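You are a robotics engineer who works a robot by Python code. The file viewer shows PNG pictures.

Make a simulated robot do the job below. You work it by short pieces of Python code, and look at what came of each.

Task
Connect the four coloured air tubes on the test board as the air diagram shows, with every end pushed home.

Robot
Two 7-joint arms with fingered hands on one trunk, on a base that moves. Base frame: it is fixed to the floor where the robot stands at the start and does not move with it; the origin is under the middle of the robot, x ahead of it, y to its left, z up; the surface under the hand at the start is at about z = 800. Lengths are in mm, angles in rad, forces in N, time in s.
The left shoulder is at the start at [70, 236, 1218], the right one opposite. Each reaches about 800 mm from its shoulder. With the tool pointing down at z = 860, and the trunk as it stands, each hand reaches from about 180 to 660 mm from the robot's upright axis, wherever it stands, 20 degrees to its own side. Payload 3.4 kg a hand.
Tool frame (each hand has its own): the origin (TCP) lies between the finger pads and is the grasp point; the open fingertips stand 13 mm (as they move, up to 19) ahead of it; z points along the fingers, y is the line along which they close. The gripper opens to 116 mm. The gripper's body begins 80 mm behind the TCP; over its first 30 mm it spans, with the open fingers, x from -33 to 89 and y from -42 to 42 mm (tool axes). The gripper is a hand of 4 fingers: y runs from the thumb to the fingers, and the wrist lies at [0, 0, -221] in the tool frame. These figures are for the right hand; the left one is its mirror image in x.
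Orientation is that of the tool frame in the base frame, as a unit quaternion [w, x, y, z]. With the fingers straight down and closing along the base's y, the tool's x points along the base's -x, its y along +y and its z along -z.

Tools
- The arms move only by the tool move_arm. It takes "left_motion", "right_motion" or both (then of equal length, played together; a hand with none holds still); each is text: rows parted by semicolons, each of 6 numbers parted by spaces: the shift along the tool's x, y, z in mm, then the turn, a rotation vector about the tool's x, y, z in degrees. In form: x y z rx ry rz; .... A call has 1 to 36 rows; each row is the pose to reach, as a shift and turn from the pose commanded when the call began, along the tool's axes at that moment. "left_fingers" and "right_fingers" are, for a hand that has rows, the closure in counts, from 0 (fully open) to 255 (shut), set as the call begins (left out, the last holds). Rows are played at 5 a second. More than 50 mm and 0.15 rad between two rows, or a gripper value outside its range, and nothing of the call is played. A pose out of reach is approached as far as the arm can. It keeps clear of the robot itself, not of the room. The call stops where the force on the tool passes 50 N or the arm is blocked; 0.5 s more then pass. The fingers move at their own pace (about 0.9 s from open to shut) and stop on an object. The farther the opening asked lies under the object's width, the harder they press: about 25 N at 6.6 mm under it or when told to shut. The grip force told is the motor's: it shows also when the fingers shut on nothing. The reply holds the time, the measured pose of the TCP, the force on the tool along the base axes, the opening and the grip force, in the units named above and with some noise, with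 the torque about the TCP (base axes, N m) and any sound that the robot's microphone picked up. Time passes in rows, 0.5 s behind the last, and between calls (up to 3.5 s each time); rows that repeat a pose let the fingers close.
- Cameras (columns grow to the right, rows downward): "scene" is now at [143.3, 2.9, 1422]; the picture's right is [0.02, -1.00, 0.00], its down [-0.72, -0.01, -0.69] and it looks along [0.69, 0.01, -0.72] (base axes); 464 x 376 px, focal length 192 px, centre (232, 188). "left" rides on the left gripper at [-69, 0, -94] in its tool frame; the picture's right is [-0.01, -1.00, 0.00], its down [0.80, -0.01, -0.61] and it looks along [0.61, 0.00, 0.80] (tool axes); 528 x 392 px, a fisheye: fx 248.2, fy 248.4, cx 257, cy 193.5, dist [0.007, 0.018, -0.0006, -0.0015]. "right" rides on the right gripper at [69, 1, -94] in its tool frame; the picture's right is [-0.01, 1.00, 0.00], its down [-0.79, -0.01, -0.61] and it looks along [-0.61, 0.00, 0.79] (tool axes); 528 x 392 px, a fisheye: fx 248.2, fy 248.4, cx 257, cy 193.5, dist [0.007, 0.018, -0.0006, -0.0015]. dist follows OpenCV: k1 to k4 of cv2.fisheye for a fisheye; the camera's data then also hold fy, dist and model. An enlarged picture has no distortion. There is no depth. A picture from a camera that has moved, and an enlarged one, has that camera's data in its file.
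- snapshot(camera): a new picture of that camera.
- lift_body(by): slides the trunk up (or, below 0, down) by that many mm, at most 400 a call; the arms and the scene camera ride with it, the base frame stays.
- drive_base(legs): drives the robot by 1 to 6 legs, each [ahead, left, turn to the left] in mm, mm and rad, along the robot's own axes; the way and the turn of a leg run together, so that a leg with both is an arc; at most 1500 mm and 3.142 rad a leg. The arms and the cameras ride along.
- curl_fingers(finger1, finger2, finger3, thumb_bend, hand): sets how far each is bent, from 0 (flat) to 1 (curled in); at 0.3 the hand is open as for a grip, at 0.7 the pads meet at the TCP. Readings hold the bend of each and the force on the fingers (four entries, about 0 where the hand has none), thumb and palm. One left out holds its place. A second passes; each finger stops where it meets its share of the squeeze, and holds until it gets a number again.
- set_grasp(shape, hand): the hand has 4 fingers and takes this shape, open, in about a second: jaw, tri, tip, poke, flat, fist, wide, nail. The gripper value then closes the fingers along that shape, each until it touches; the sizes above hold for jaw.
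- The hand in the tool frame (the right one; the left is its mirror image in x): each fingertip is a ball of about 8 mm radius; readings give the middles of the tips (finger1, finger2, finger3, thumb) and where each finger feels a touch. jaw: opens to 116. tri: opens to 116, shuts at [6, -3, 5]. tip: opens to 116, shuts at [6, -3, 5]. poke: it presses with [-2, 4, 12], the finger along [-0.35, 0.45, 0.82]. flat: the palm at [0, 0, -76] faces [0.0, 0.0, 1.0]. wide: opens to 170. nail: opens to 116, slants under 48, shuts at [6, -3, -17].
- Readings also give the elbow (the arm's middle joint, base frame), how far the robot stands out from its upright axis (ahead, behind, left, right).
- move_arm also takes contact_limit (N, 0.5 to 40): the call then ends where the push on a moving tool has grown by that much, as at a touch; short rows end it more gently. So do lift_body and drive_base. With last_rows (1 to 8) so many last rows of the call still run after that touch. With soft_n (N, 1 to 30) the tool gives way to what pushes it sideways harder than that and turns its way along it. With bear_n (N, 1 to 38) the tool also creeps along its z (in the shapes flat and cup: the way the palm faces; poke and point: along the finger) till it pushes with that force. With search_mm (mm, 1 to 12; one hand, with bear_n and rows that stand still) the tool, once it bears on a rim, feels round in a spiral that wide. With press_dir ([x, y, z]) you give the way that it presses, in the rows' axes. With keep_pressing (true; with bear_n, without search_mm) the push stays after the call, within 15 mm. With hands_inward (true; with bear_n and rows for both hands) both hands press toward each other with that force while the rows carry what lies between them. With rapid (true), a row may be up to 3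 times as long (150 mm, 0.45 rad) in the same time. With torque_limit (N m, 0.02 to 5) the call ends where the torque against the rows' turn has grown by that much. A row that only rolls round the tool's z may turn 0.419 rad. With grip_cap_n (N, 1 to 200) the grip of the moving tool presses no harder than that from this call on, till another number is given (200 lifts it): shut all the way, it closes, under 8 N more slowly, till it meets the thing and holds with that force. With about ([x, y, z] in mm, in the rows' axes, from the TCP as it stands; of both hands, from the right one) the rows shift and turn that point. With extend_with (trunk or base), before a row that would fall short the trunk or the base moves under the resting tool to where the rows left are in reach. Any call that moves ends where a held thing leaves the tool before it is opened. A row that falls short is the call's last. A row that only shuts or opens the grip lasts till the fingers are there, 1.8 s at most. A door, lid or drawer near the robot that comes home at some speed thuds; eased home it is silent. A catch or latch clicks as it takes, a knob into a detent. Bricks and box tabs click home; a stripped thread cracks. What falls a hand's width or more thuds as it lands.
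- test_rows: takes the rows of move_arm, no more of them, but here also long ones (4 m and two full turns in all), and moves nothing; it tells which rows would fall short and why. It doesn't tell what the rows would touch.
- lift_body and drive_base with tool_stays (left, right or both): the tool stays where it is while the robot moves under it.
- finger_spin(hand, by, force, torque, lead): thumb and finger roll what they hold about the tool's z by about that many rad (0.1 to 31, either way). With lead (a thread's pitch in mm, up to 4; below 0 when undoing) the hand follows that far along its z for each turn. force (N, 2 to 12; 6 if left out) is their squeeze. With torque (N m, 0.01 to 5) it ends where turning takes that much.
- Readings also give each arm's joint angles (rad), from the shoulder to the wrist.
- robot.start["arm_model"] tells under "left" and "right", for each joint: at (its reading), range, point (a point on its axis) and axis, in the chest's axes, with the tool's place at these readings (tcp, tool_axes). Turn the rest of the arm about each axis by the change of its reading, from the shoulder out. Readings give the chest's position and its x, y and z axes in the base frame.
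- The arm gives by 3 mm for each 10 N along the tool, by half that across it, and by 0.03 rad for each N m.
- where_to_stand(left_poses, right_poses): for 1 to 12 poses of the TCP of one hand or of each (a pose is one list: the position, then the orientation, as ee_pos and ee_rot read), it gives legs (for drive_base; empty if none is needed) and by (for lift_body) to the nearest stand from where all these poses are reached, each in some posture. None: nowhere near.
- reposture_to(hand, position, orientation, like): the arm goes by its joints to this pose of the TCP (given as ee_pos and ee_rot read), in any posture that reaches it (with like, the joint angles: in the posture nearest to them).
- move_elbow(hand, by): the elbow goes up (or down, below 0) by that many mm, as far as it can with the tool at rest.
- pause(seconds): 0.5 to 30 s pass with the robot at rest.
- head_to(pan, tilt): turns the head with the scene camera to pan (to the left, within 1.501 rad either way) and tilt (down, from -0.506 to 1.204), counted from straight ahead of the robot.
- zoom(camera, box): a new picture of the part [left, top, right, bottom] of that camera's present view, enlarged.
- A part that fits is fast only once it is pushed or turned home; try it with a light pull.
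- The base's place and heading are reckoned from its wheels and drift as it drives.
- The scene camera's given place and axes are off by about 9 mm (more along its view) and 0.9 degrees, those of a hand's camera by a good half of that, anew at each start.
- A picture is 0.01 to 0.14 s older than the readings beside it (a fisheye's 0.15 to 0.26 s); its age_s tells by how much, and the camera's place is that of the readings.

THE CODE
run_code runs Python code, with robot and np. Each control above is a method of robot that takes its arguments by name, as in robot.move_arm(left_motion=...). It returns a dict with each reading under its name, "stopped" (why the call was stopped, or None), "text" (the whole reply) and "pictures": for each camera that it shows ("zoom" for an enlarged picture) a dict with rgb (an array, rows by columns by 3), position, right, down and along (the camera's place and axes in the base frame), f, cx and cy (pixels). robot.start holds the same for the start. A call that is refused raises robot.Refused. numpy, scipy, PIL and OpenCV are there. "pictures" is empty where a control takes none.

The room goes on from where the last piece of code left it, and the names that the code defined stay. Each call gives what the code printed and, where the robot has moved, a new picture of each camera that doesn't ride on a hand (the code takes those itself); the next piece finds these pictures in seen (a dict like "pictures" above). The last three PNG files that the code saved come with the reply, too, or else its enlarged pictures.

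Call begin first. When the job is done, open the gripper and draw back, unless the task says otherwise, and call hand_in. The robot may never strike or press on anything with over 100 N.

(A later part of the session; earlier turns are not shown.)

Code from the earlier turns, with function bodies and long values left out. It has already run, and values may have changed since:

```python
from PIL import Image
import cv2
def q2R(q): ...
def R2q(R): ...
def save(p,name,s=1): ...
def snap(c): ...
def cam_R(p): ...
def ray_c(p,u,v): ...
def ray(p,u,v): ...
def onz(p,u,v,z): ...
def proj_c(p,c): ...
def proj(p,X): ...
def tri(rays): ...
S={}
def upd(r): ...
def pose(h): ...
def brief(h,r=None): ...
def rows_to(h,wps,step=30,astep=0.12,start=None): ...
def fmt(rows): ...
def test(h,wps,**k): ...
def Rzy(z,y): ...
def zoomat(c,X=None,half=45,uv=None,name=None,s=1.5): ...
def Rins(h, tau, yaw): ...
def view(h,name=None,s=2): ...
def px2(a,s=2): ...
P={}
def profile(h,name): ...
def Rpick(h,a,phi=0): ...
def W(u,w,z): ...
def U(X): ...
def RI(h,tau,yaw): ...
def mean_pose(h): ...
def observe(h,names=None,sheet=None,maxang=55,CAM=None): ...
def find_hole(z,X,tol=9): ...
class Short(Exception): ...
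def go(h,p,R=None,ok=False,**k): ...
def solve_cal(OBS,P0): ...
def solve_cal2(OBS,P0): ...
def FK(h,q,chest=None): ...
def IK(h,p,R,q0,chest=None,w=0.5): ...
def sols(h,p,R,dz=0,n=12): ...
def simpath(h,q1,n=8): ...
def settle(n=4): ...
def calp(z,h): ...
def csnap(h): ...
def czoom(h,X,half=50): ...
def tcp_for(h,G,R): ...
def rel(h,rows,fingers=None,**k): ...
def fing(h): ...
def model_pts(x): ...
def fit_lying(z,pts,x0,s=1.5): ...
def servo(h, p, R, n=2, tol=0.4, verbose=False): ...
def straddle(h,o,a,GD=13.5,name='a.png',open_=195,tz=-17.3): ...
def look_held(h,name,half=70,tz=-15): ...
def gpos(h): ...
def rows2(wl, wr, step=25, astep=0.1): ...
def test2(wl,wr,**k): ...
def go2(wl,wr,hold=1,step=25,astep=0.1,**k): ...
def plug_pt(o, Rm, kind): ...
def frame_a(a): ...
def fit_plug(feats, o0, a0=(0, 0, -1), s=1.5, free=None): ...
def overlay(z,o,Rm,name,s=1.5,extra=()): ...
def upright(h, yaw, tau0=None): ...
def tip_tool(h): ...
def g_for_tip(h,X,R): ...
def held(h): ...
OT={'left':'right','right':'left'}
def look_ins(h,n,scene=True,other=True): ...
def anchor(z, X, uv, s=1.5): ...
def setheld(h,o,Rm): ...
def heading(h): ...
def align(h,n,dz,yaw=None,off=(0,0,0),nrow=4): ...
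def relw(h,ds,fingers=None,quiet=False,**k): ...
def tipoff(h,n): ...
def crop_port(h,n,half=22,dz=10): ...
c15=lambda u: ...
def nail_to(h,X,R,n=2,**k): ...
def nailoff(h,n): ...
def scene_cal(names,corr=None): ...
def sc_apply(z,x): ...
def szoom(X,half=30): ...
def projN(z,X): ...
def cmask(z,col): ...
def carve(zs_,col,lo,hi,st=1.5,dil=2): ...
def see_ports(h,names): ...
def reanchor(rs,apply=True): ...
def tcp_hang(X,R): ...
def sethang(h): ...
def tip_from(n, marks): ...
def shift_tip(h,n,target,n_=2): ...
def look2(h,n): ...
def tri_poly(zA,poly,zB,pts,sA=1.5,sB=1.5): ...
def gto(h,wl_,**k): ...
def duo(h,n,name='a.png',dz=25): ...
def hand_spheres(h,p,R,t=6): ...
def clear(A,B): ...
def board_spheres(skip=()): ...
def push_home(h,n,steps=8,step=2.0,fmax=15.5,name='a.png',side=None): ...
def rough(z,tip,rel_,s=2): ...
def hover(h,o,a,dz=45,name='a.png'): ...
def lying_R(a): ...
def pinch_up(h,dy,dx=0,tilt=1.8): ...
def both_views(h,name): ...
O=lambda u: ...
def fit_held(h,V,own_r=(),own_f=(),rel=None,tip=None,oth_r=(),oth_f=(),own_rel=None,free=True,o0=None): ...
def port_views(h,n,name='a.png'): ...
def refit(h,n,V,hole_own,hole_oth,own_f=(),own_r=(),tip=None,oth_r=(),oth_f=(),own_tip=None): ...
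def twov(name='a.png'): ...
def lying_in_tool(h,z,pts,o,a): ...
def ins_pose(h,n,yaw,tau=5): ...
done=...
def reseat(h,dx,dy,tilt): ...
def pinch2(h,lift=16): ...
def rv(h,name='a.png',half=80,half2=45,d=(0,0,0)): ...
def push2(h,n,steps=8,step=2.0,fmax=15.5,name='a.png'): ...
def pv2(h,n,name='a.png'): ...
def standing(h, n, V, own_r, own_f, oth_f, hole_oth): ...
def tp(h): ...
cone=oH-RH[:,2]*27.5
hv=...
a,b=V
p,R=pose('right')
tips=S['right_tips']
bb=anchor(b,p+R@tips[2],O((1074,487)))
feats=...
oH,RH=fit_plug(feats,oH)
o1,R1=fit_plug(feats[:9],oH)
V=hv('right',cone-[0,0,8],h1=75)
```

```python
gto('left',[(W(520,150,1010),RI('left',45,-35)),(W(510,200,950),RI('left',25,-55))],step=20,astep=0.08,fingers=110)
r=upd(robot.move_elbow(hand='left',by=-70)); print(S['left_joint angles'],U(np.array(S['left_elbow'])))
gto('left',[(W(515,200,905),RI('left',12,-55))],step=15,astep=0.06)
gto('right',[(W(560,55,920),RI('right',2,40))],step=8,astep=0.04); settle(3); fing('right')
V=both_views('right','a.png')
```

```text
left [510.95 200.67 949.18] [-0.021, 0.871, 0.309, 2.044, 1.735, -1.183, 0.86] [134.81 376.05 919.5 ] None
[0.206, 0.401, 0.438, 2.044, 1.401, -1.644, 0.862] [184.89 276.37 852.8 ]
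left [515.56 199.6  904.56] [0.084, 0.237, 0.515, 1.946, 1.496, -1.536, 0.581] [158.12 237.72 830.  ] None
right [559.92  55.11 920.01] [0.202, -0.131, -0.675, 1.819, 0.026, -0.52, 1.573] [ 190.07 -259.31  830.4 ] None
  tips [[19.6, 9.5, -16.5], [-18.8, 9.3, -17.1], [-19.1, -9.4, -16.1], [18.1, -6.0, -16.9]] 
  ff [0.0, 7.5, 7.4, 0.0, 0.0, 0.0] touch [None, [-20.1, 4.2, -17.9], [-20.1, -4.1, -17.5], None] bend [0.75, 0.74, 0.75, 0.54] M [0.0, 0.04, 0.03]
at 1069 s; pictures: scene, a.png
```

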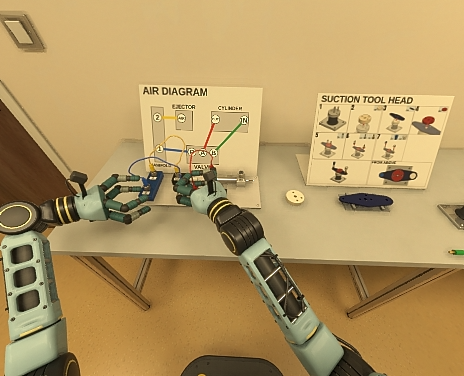

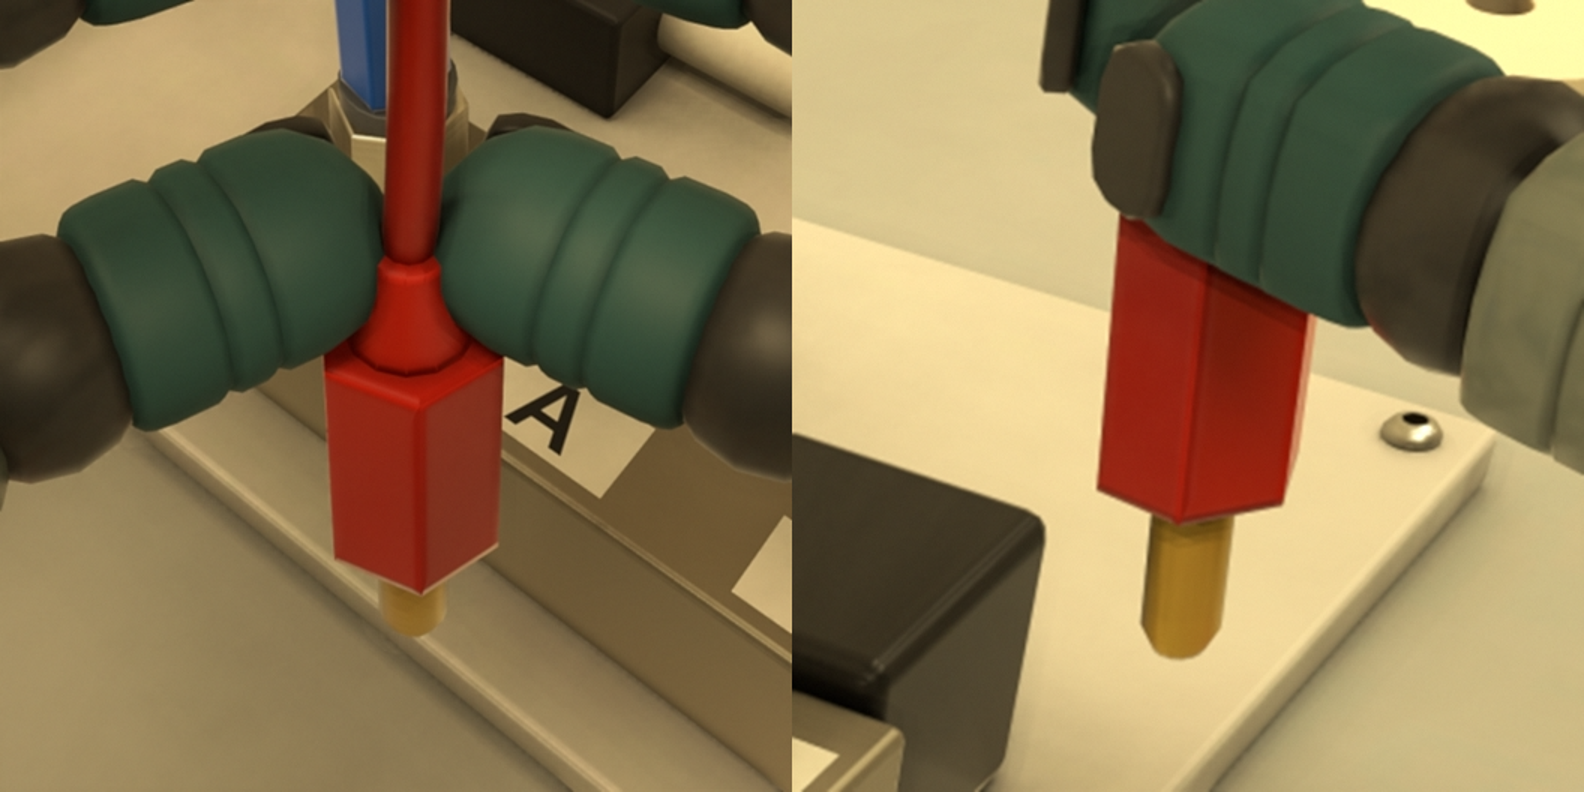

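```python
o,Rm=fit_held('right',V,own_r=[(324,368),(418,409),(504,357)],own_f=[(335,558),(422,594),(498,545)],oth_f=[(1098,489),(1181,525),(1284,505),(1299,449)],tip=(1180,645),o0=gpos('right')-[0,0,28])
R=upright('right',40); print(R[:,2],R[:,1])
p=P['A']+[0,0,-14]-R@tip_tool('right'); print(clear(hand_spheres('right',p,R,9),board_spheres(['A'])))
gto('right',[(g_for_tip('right',P['A']+[0,0,22],R),R)],step=8,astep=0.04,contact_limit=4)
p=P['A']+[0,0,10]-R@tip_tool('right')
go('right',p,R,step=4,quiet=True,contact_limit=4); settle(3); fing('right'); print(tipoff('right','A'))
V=port_views('right','A')
```

```text
fit res [1.  2.7 0.8 0.6 0.7 0.3 1.  0.6 0.2 1.1 1.2] view off [ 0.82 -0.38  1.24] tip [556.02  50.46 879.95] axis [-0.08 -0.07 -0.99] tilt 5.8
in tool [-45.34   0.98 -21.08] [-1.    0.   -0.07]
cone in tool [-17.7    0.96 -19.24]
[0.6  0.79 0.07] [ 0.8  -0.61 -0.  ]
(14.3, 'lo-', 'Pplug')
right [623.8   68.47 919.01] [0.412, -0.143, -0.665, 1.499, 0.084, -0.271, 1.639] [ 238.81 -256.37  850.7 ] None
  tips [[19.6, 9.5, -16.5], [-18.8, 9.3, -17.1], [-19.1, -9.4, -16.1], [18.1, -6.0, -16.9]] 
  ff [0.0, 7.3, 7.3, 0.0, 0.0, 0.1] touch [None, [-19.7, 4.6, -18.3], [-20.1, -2.3, -17.7], None] bend [0.75, 0.74, 0.75, 0.54] M [0.0, 0.01, 0.0]
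[1.08 1.44 8.5 ]
at 1075 s; pictures: scene, a.png
```

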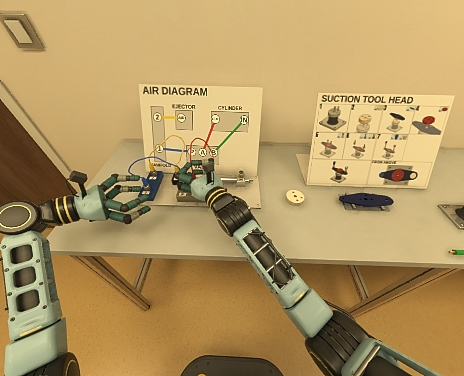

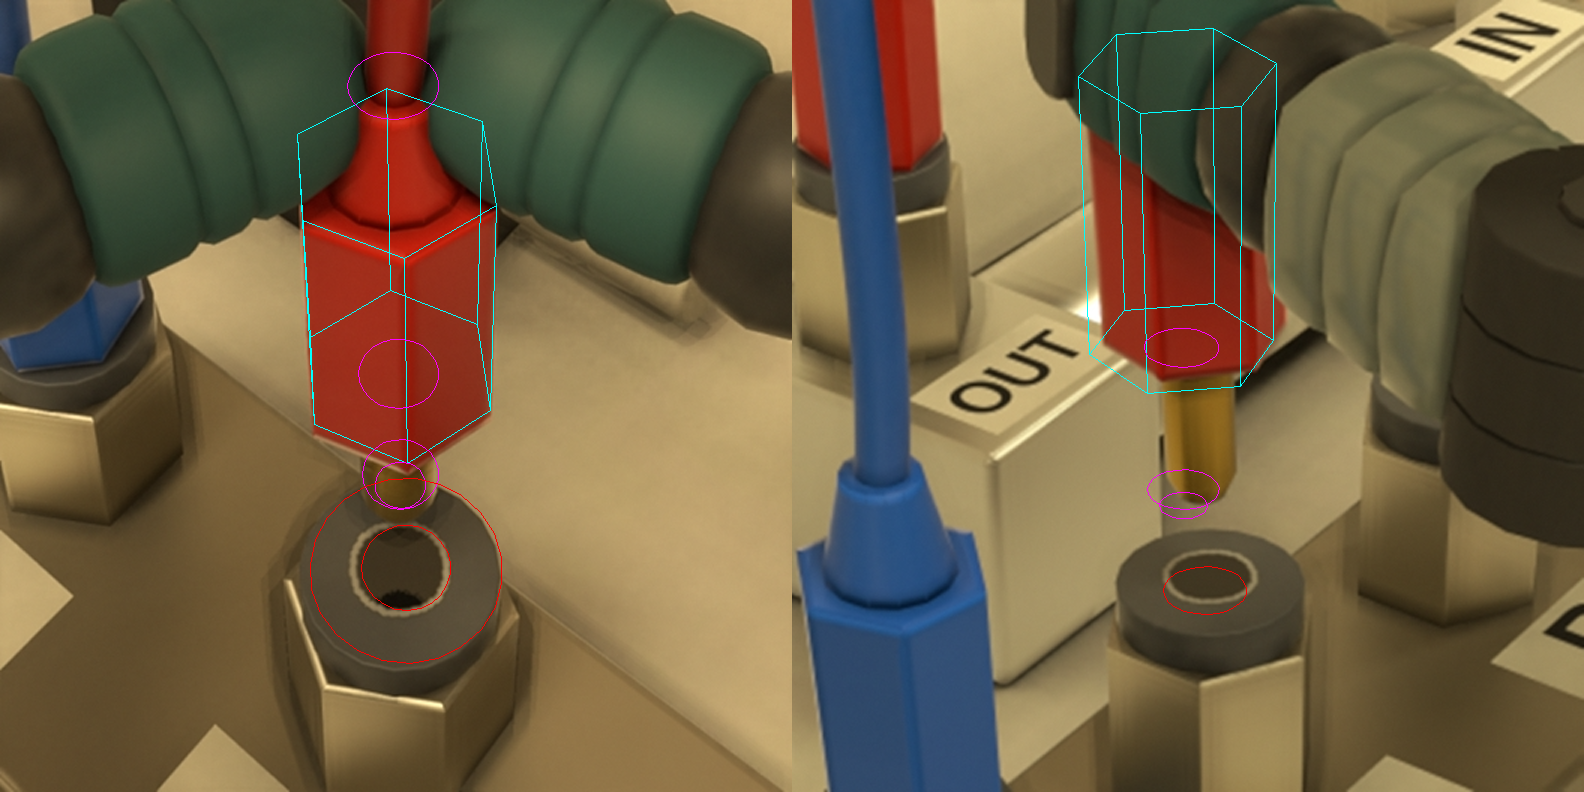

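```python
refit('right','A',V,(400,570),(1210,577),own_f=[(313,433),(408,472),(491,416)],own_r=[(300,219),(406,257),(497,205)],own_tip=(399,494),tip=(1202,490),oth_f=[(1102,341),(1160,379),(1257,372),(1285,322)])
d=-tipoff('right','A'); dz=d[2]; d[2]=0; print(d); d=W(*d)
r=relw('right',[d*0.6+[0,0,-1],d+[0,0,-2]]+[d+[0,0,-k] for k in np.arange(3,-dz-0.5,1.)],contact_limit=3); settle(2); print(tipoff('right','A'),U(S['right_Fm'])); fing('right')
V=port_views('right','A')
```

```text
anchor shift [ 0.5  -0.1   0.13]
anchor shift [-0.12  0.73 -0.89]
fit res [0.9 0.4 1.1 1.3 0.6 0.9 0.7 0.7 3.4 0.9 1.4 3.7] view off [0. 0. 0.] tip [623.2   68.21 864.97] axis [-0.02 -0.02 -1.  ] tilt 1.7
tip-port [0.56 0.56 8.48] before [1.08 1.44 8.5 ]
in tool [-45.33   1.33 -21.58] [-1.  -0.  -0.1]
[-0.56 -0.56  0.  ]
[-0.2  -0.15  3.3 ] [-0.25  0.25 -0.28]
  tips [[19.6, 9.5, -16.5], [-18.8, 9.3, -17.1], [-19.1, -9.4, -16.1], [18.1, -6.0, -16.9]] 
  ff [0.1, 7.3, 7.3, 0.1, 0.0, 0.0] touch [None, [-20.1, 4.2, -17.6], [-20.3, -3.0, -18.0], None] bend [0.75, 0.74, 0.75, 0.54] M [-0.05, 0.02, -0.04]
at 1077 s; pictures: scene, b.png, a.png
```

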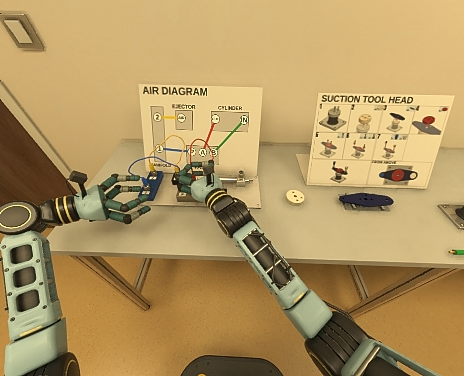

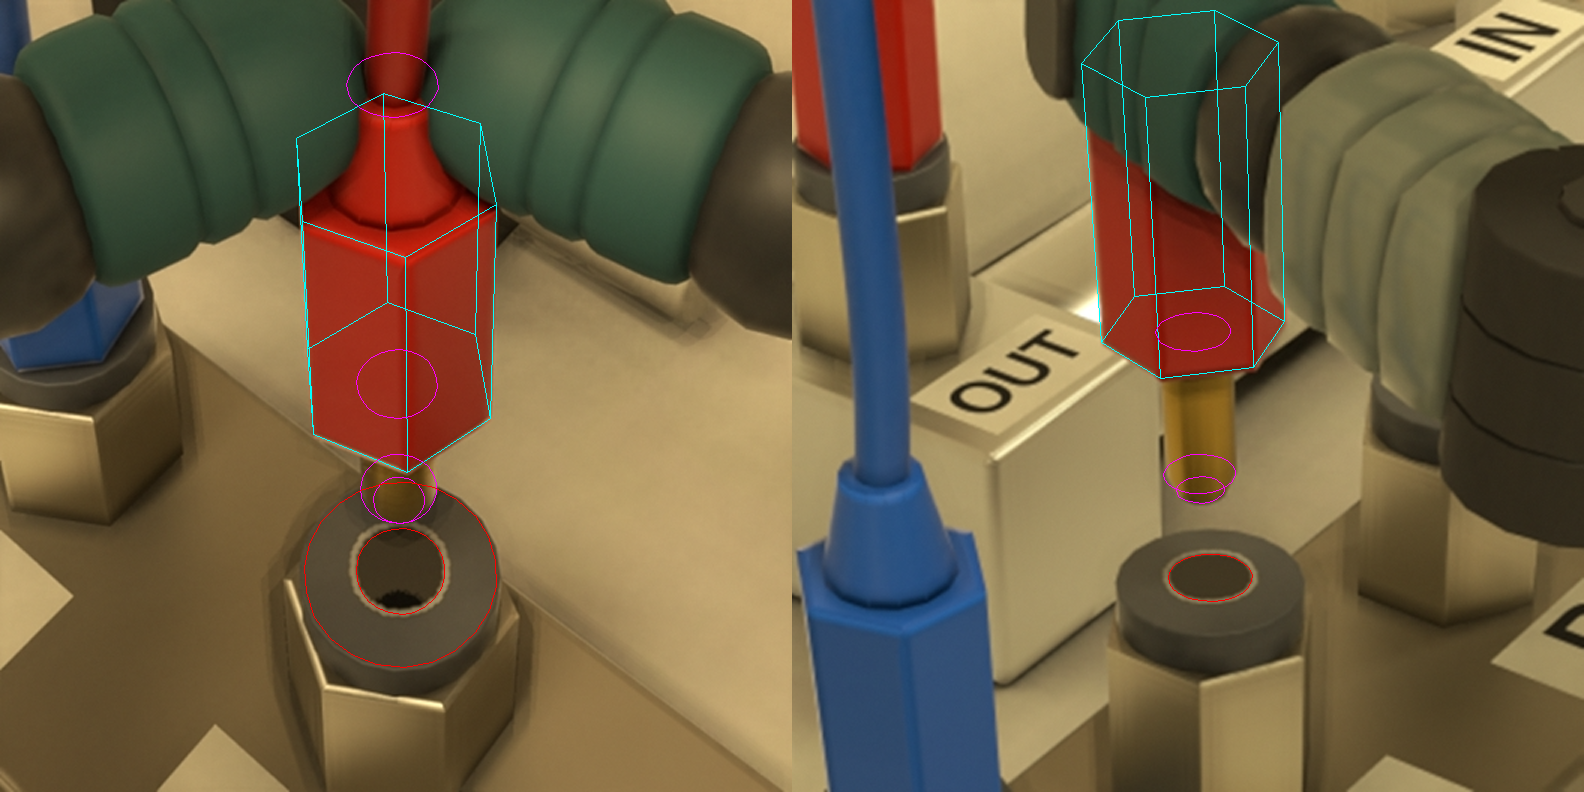

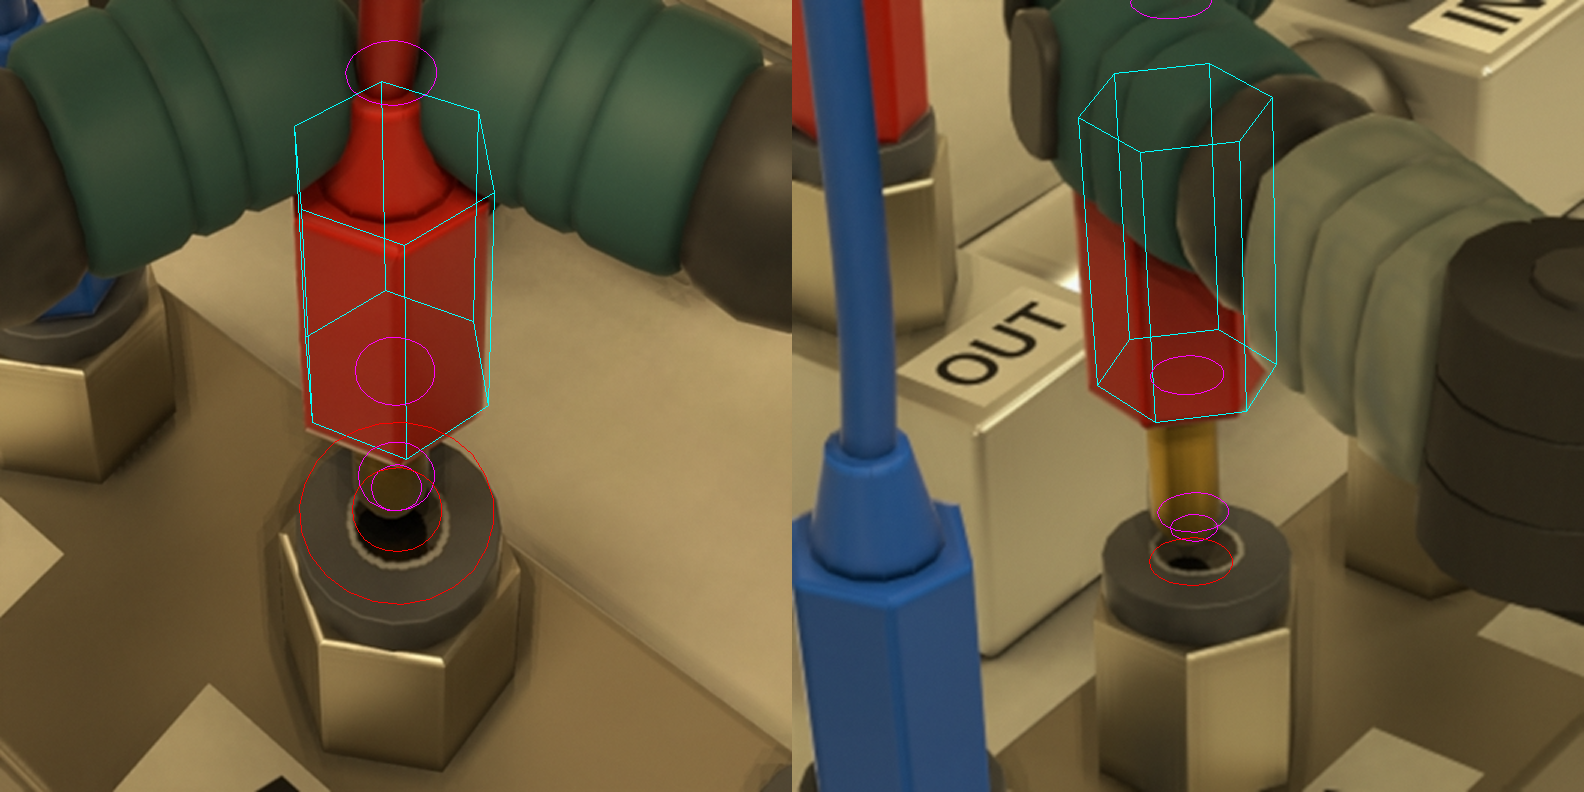

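```python
fr=W(np.cos(np.radians(40)),np.sin(np.radians(40)),0); rt=W(np.sin(np.radians(40)),-np.cos(np.radians(40)),0)
d=-fr*0.9+rt*0.6
r=relw('right',[d*0.7,d+[0,0,-0.5]]+[d+[0,0,-k] for k in np.arange(1,9.1,1.)],contact_limit=3); settle(2); print(tipoff('right','A'),U(S['right_Fm'])); fing('right')
V=port_views('right','A')
```

```text
>> stopped in row 11 (right hand): the force on the tool changed by as much as was asked; the commanded pose now lies on the row's line, as far along as the tool got
[-0.85 -2.89 -2.65] [-0.2   0.21  0.26]
  tips [[19.1, 8.5, -17.5], [-18.8, 9.3, -17.1], [-19.1, -9.4, -16.1], [18.1, -6.0, -16.9]] 
  ff [0.0, 7.3, 7.7, 0.0, 0.0, 0.1] touch [None, [-19.7, 3.1, -18.1], [-20.5, -3.7, -18.0], None] bend [0.75, 0.74, 0.74, 0.54] M [-0.01, 0.04, -0.01]
at 1082 s; pictures: scene, a.png
```

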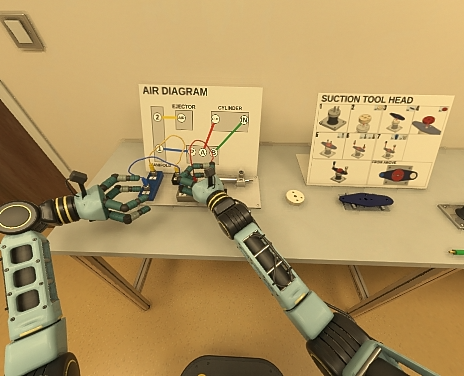

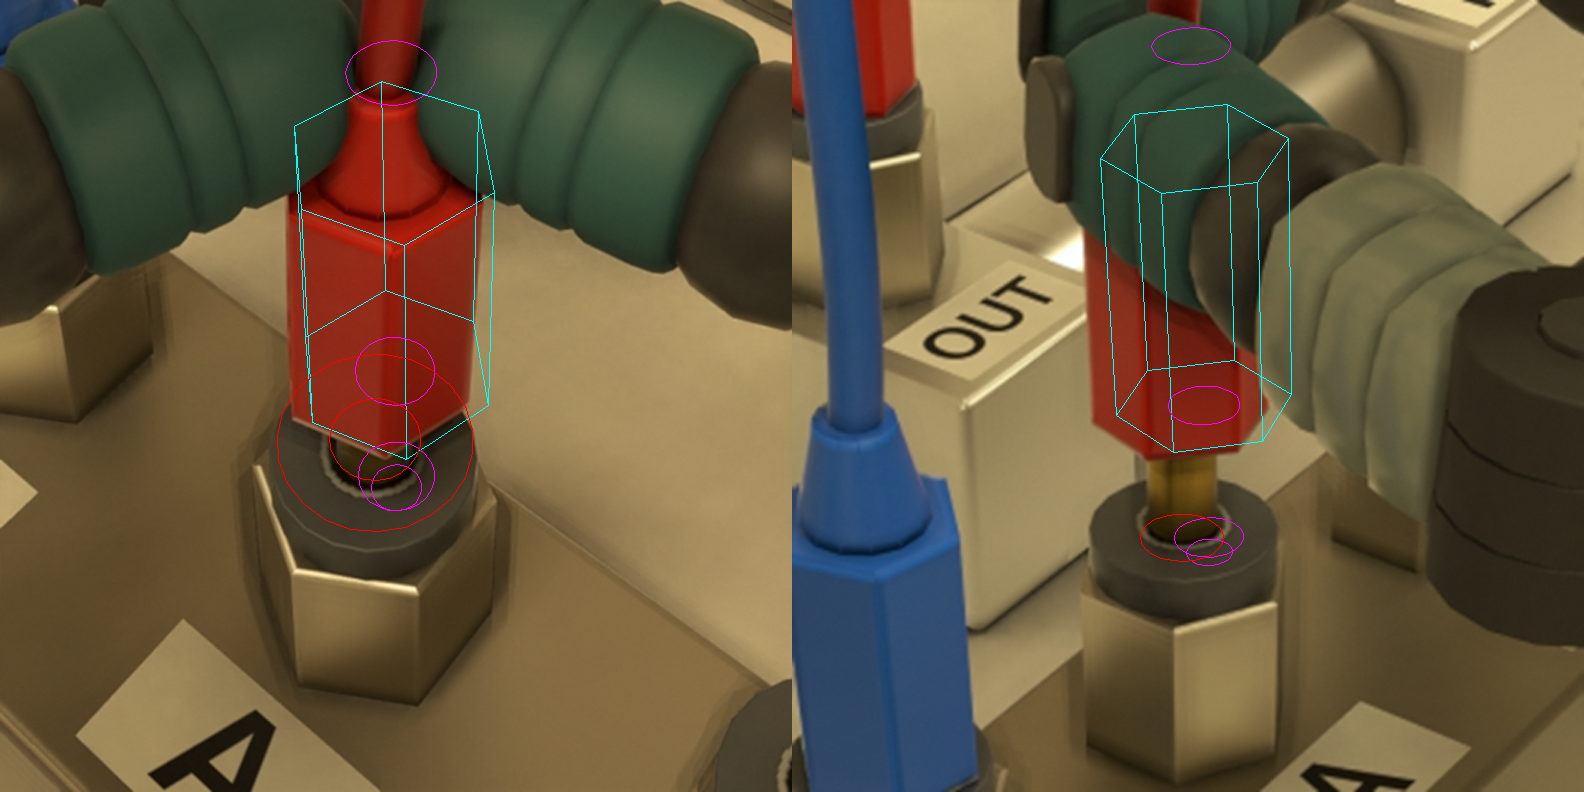

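```python
def push3(h,n,steps=12,step=2.0,fmax=16,name='a.png'):
    tiles=[]; snapd=False; z0=tipoff(h,n)[2]
    for i in range(steps):
        r=relw(h,[[0,0,-step/2],[0,0,-step],[0,0,-step]])
        F=U(np.array(r[h+'_contact_force'])); t=tipoff(h,n); print(t,F,S[h+'_finger forces'][1:3],(S.get(h+'_touch') or [0,0,0])[1:3])
        snapd|='snap' in r['text']
        tiles.append(cv2.resize(np.asarray(czoom(OT[h],P[n]+[0,0,14],half=28)['rgb']).astype(np.uint8),(396,396)))
        if np.linalg.norm(F)>fmax or r['stopped'] or max(S[h+'_finger forces'][1:3])<0.7 or t[2]<z0-14: break
    while len(tiles)%4: tiles.append(tiles[0]*0)
    Image.fromarray(np.vstack([np.hstack(tiles[i:i+4]) for i in range(0,len(tiles),4)])).save(name); return snapd
relw('right',[-rt*0.5,-rt*0.8+[0,0,-0.5]])
print(push3('right','A'))
```

```text
[ 0.45 -0.35 -3.23] [-0.13  0.34  5.2 ] [11.2, 10.9] [[-19.6, 3.1, -18.9], [-19.5, -2.4, -18.5]]
[-0.58  0.09 -6.63] [0.34 0.13 4.2 ] [11.3, 10.7] [[-20.6, 4.2, -18.4], [-20.2, -2.1, -18.0]]
[-0.99  0.56 -8.78] [1.14 0.05 6.4 ] [11.5, 10.8] [[-19.3, 3.8, -18.6], [-20.6, -3.6, -18.3]]
[-0.98 -0.94 -7.55] [-0.15  1.16  8.1 ] [11.8, 11.3] [[-19.9, 4.6, -17.8], [-20.6, -4.3, -17.8]]
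[ -0.76   0.41 -10.57] [-0.35  0.28 10.6 ] [12.5, 11.4] [[-20.8, 3.6, -17.5], [-20.3, -3.7, -17.3]]
  >> heard: snap
[ -1.08   1.02 -13.43] [ 0.59 -0.54  9.1 ] [11.6, 10.8] [[-20.1, 3.7, -17.6], [-20.4, -4.6, -17.9]]
[ -0.68  -0.63 -12.07] [ 0.37 -0.19  9.1 ] [11.5, 11.2] [[-21.1, 3.8, -18.2], [-20.5, -3.8, -17.2]]
[ -0.72  -0.28 -14.49] [ 1.04 -0.85 10.  ] [12.5, 10.7] [[-20.0, 4.3, -18.0], [-20.2, -3.9, -17.5]]
[ -0.35  -0.19 -14.89] [ 0.21 -1.79 14.9 ] [13.4, 11.9] [[-20.1, 4.3, -18.3], [-20.1, -4.6, -18.0]]
[ -0.55  -0.04 -14.77] [ 1.06 -0.75 18.9 ] [14.1, 12.5] [[-19.8, 4.1, -18.1], [-19.8, -3.5, -18.2]]
True
at 1090 s; pictures: scene, a.png
```

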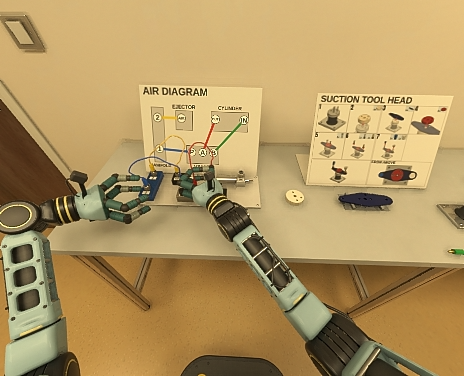

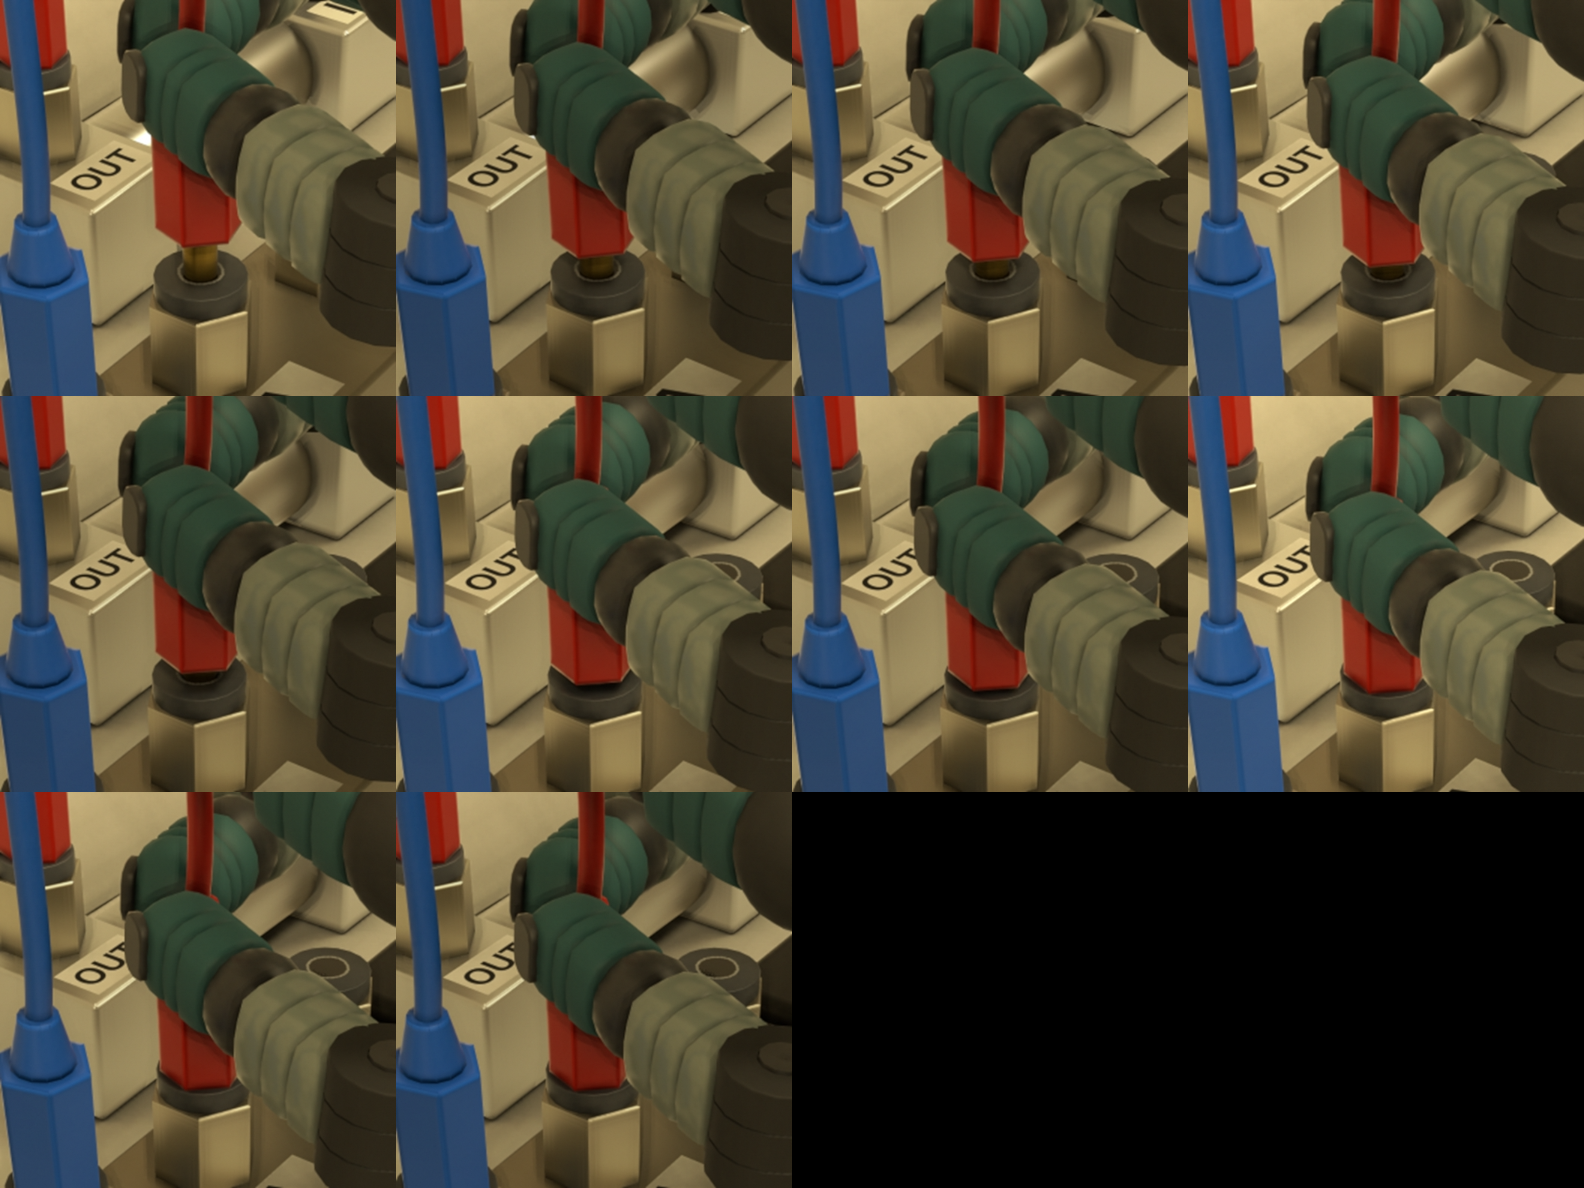

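```python
done.add('A')
relw('right',[[0,0,d] for d in(3,6,8,9,9)]); print(U(np.array(S['right_contact_force'])))
rel('right',[[0]*6]*4,fingers=200)
rel('right',[[0.15*d,0,-d,0,0,0] for d in(5,12,22,35,55,75)],contact_limit=3)
twov('a.png')
```

```text
[0.  0.  5.3]
right t 1093.0 stop None p [602.9 218.1 903.8] z [0.61 0.79 0.07] y [ 0.79 -0.61  0.  ] F [0.1, -0.1, 0.2] w 25.7 gf 0.1
right t 1096.5 stop None p [556.1 157.  907.7] z [0.61 0.79 0.07] y [ 0.79 -0.61  0.  ] F [-0.2, -0.4, -0.3] w 25.7 gf 0.0
at 1097 s; pictures: scene, a.png
```

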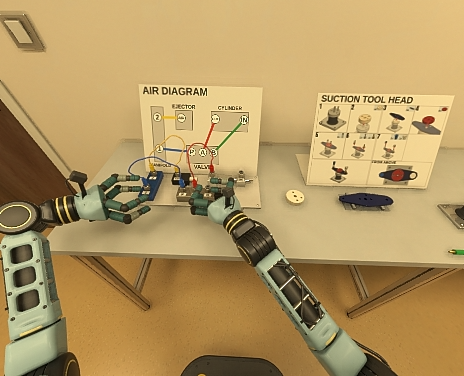

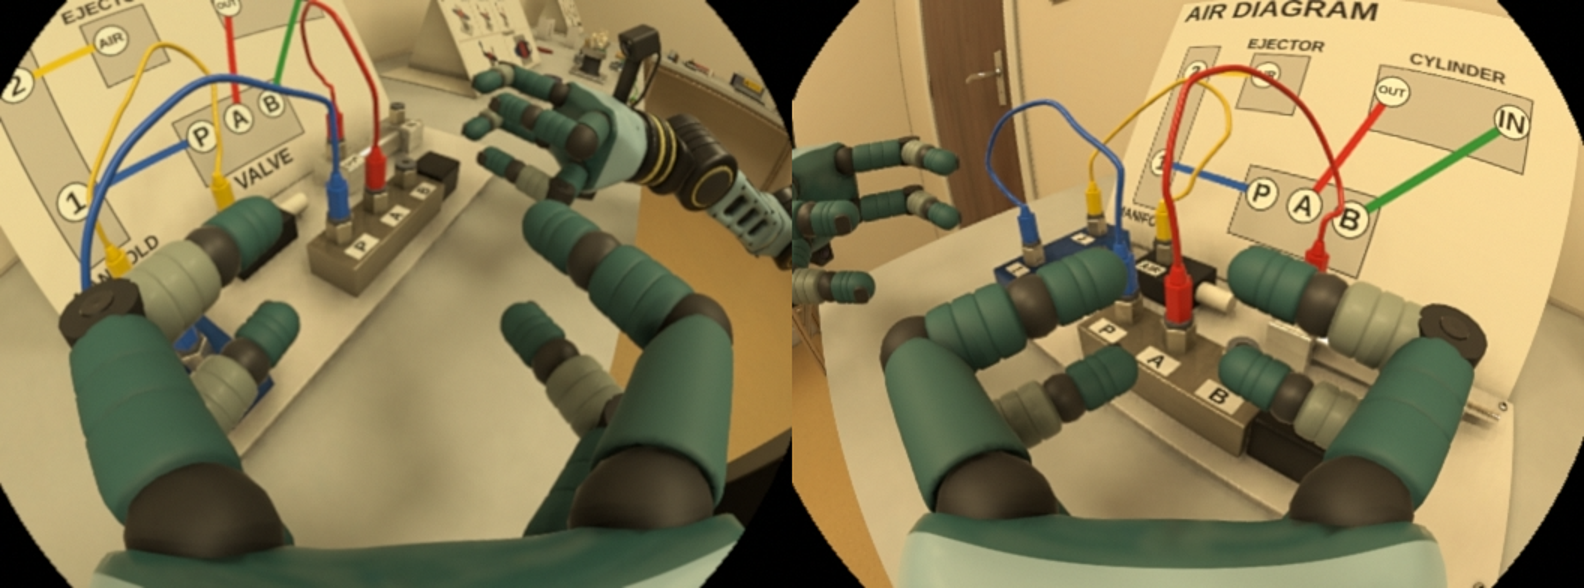

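```python
wl=[(W(480,200,960),RI('left',30,-55)),(W(450,150,1020),RI('left',50,-60))]; wr=[(W(510,-100,950),RI('right',20,48)),(W(450,-290,1020),RI('right',50,60))]
if test2(wl,wr): go2(wl,wr)
r=upd(robot.head_to(pan=-0.9,tilt=0.75)); save(snap('scene'),'a.png',2.5); print(S['stands out'])
```

```text
15 rows
every row is in reach
left G [ 448.89  150.8  1018.45] q [0.576, 0.915, 0.003, 2.22, 1.611, -1.726, 1.398] F [-0.1, -0.8, 0.2] ff [0.0, 0.0, 0.1, 0.0] elb [223.22 375.77 965.6 ]
right G [ 452.38 -288.86 1016.5 ] q [0.618, 1.068, -0.119, 2.239, 1.686, -1.553, 1.422] F [0.2, 0.1, -0.5] ff [0.1, 0.1, 0.0, 0.1] elb [ 211.89 -550.05  993.5 ]
[481.0, 263.0, 530.0, 552.0]
at 1102 s; pictures: scene, a.png
```

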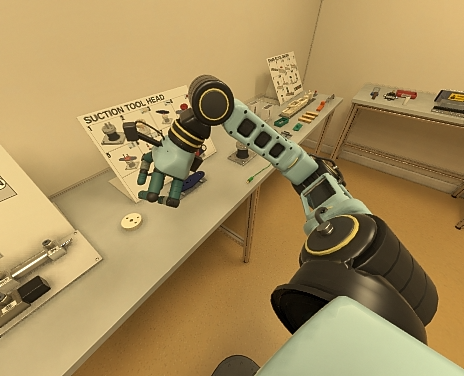

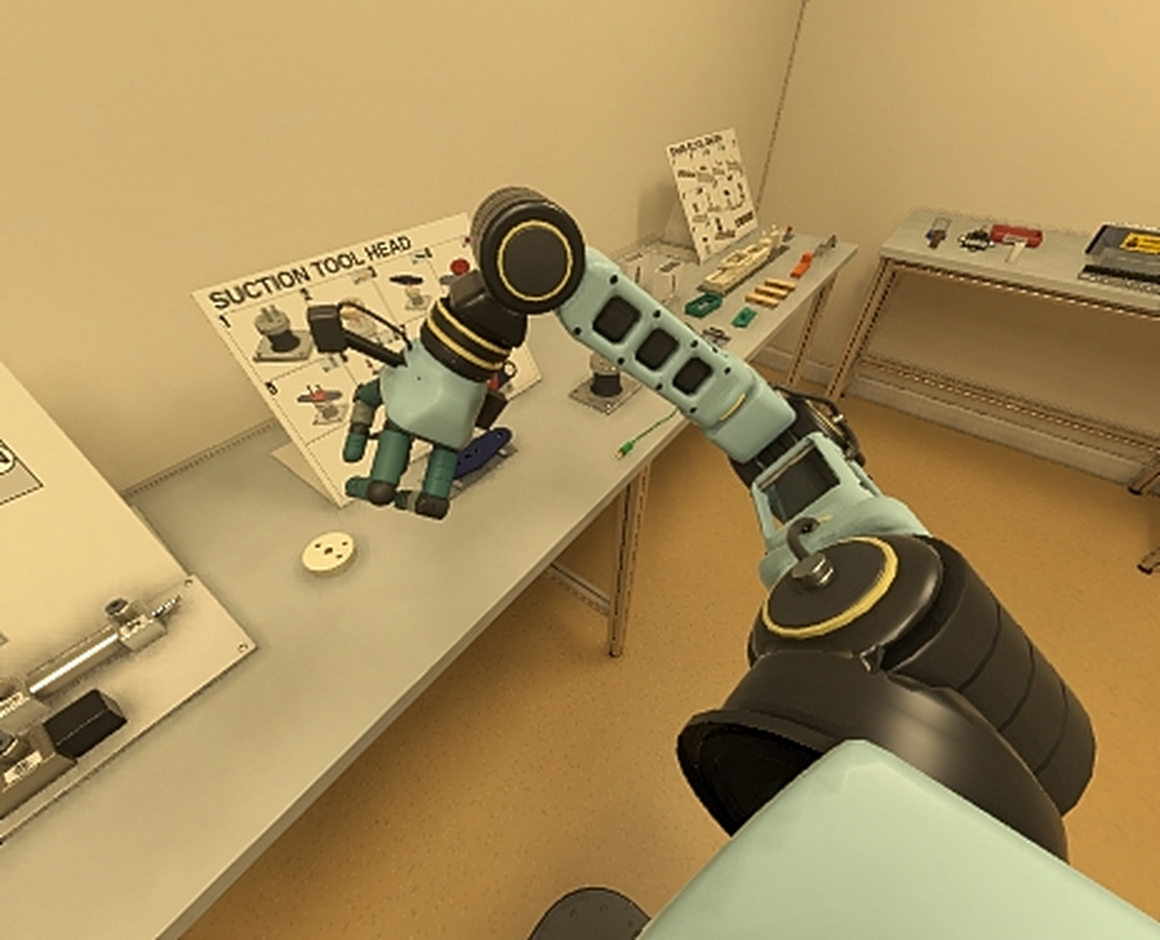

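```python
r=upd(robot.head_to(pan=0.05,tilt=0.8))
r=upd(robot.drive_base(legs=[[-25,-680,0]])); print(r['stopped'],S['robot x, y, heading'],U(np.array(S['chest position'])))
zs=szoom(W(480,-800,805),95); save(zs,'a.png',2)
```

```text
None [195.1, -741.4, 0.226] [  28.59 -768.04 1089.5 ]
at 1107 s; pictures: scene, a.png
```

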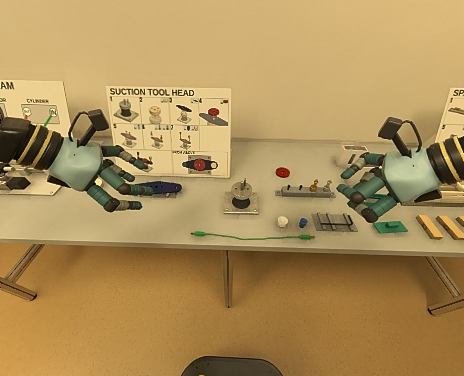

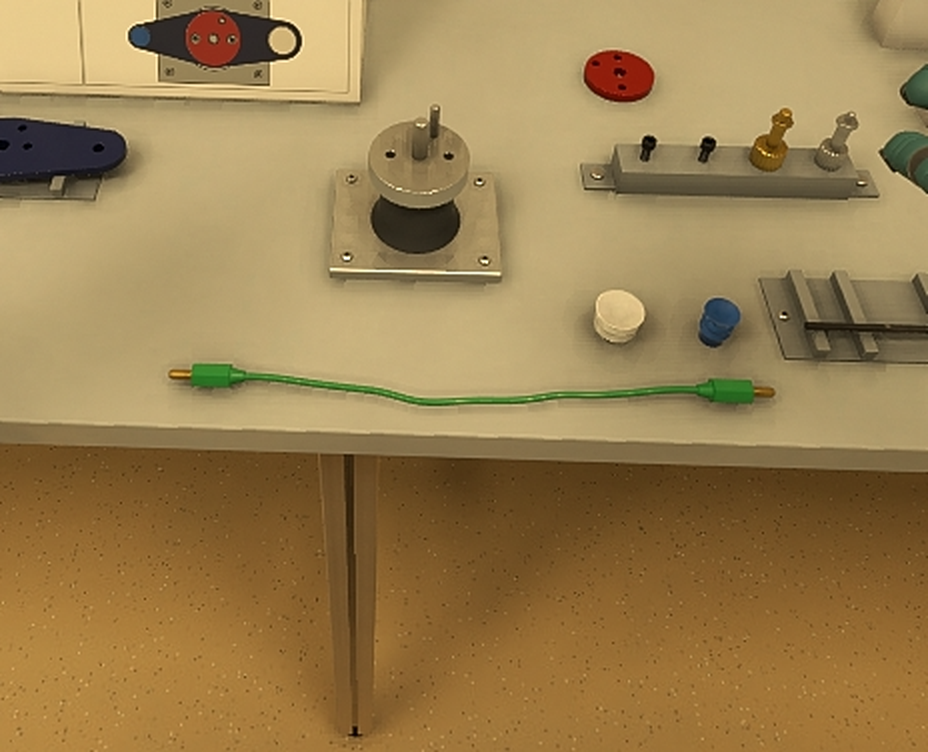

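```python
oL,aL=rough(zs,(168,374),(247,376)); oR,aR=rough(zs,(776,392),(694,389))
for nm,uv in dict(postplate=(331,279),postplate2=(501,281),cup=(618,340),bluecup=(716,345),edge=(200,428),bluepart=(100,198)).items(): print(nm,U(onz(zs,*px2(uv,2),801)))
gto('left',[(W(455,-600,990),RI('left',70,-80))],step=25,astep=0.1)
zL=hover('left',oL,aL)
```

```text
[ 471.24 -626.53  807.  ] 91.2548561035878 46.12683268372005
[ 477.24 -977.79  807.  ] -89.4782151174961 46.787615875745686
postplate [ 548.71 -715.42  801.  ]
postplate2 [ 552.68 -824.32  801.  ]
cup [ 511.9  -893.33  801.  ]
bluecup [ 511.34 -952.21  801.  ]
edge [ 441.39 -649.82  801.  ]
bluepart [ 609.65 -550.26  801.  ]
left [ 454.39 -601.31  990.97] [1.147, 0.806, -0.735, 1.99, 1.618, -1.826, 1.253] [ 287.08 -345.49 1025.2 ] None
left [ 469.58 -668.93  854.55] [1.3, 0.538, -1.367, 1.798, 1.353, -1.684, 1.241] [ 335.81 -412.97 1032.3 ] None
at 1114 s; pictures: scene, a.png
```

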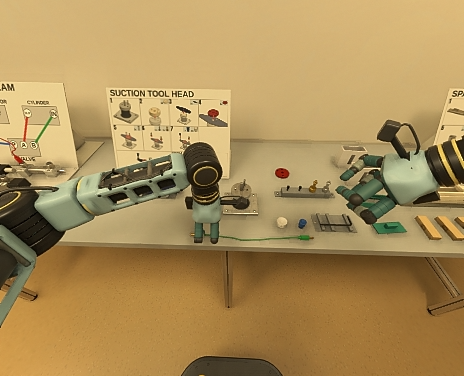

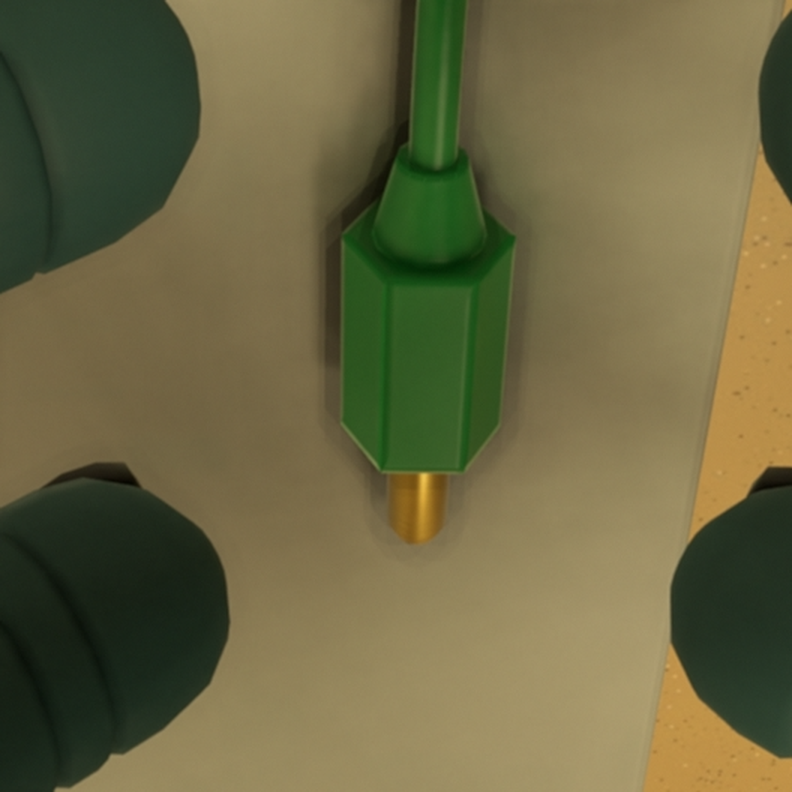

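```python
oL,aL=fit_lying(zL,[(342,238),(388,283),(478,283),(515,236),(342,423),(383,471),(464,471),(499,424)],[oL[0],oL[1],np.arctan2(aL[1],aL[0]),807])
z=straddle('left',oL,aL,GD=27.5,open_=207)
```

```text
front face [ 598.76 -522.59  804.07] yaw 103.85489696427815 res 2.925578439252263
off [ 0.51  0.13 16.1 ]
stopped in row 12 (left hand): the force on the tool changed by as much as was asked; the commanded pose now lies on the row's line, as far along as the tool got
[ 3.14  0.43 -0.5 ] [-0.16 -0.31  1.09]
  tips [[-18.8, 19.0, -18.4], [18.9, 19.1, -17.0], [19.3, -18.9, -17.6], [-18.9, -18.9, -17.6]] 
  ff [0.0, 1.2, 0.1, 0.0, 0.0, 0.0] touch [None, [19.2, 17.6, -8.3], None, None] bend [0.67, 0.68, 0.67, 0.48] M [0.02, 0.02, -0.05]
at 1125 s; pictures: scene, a.png
```

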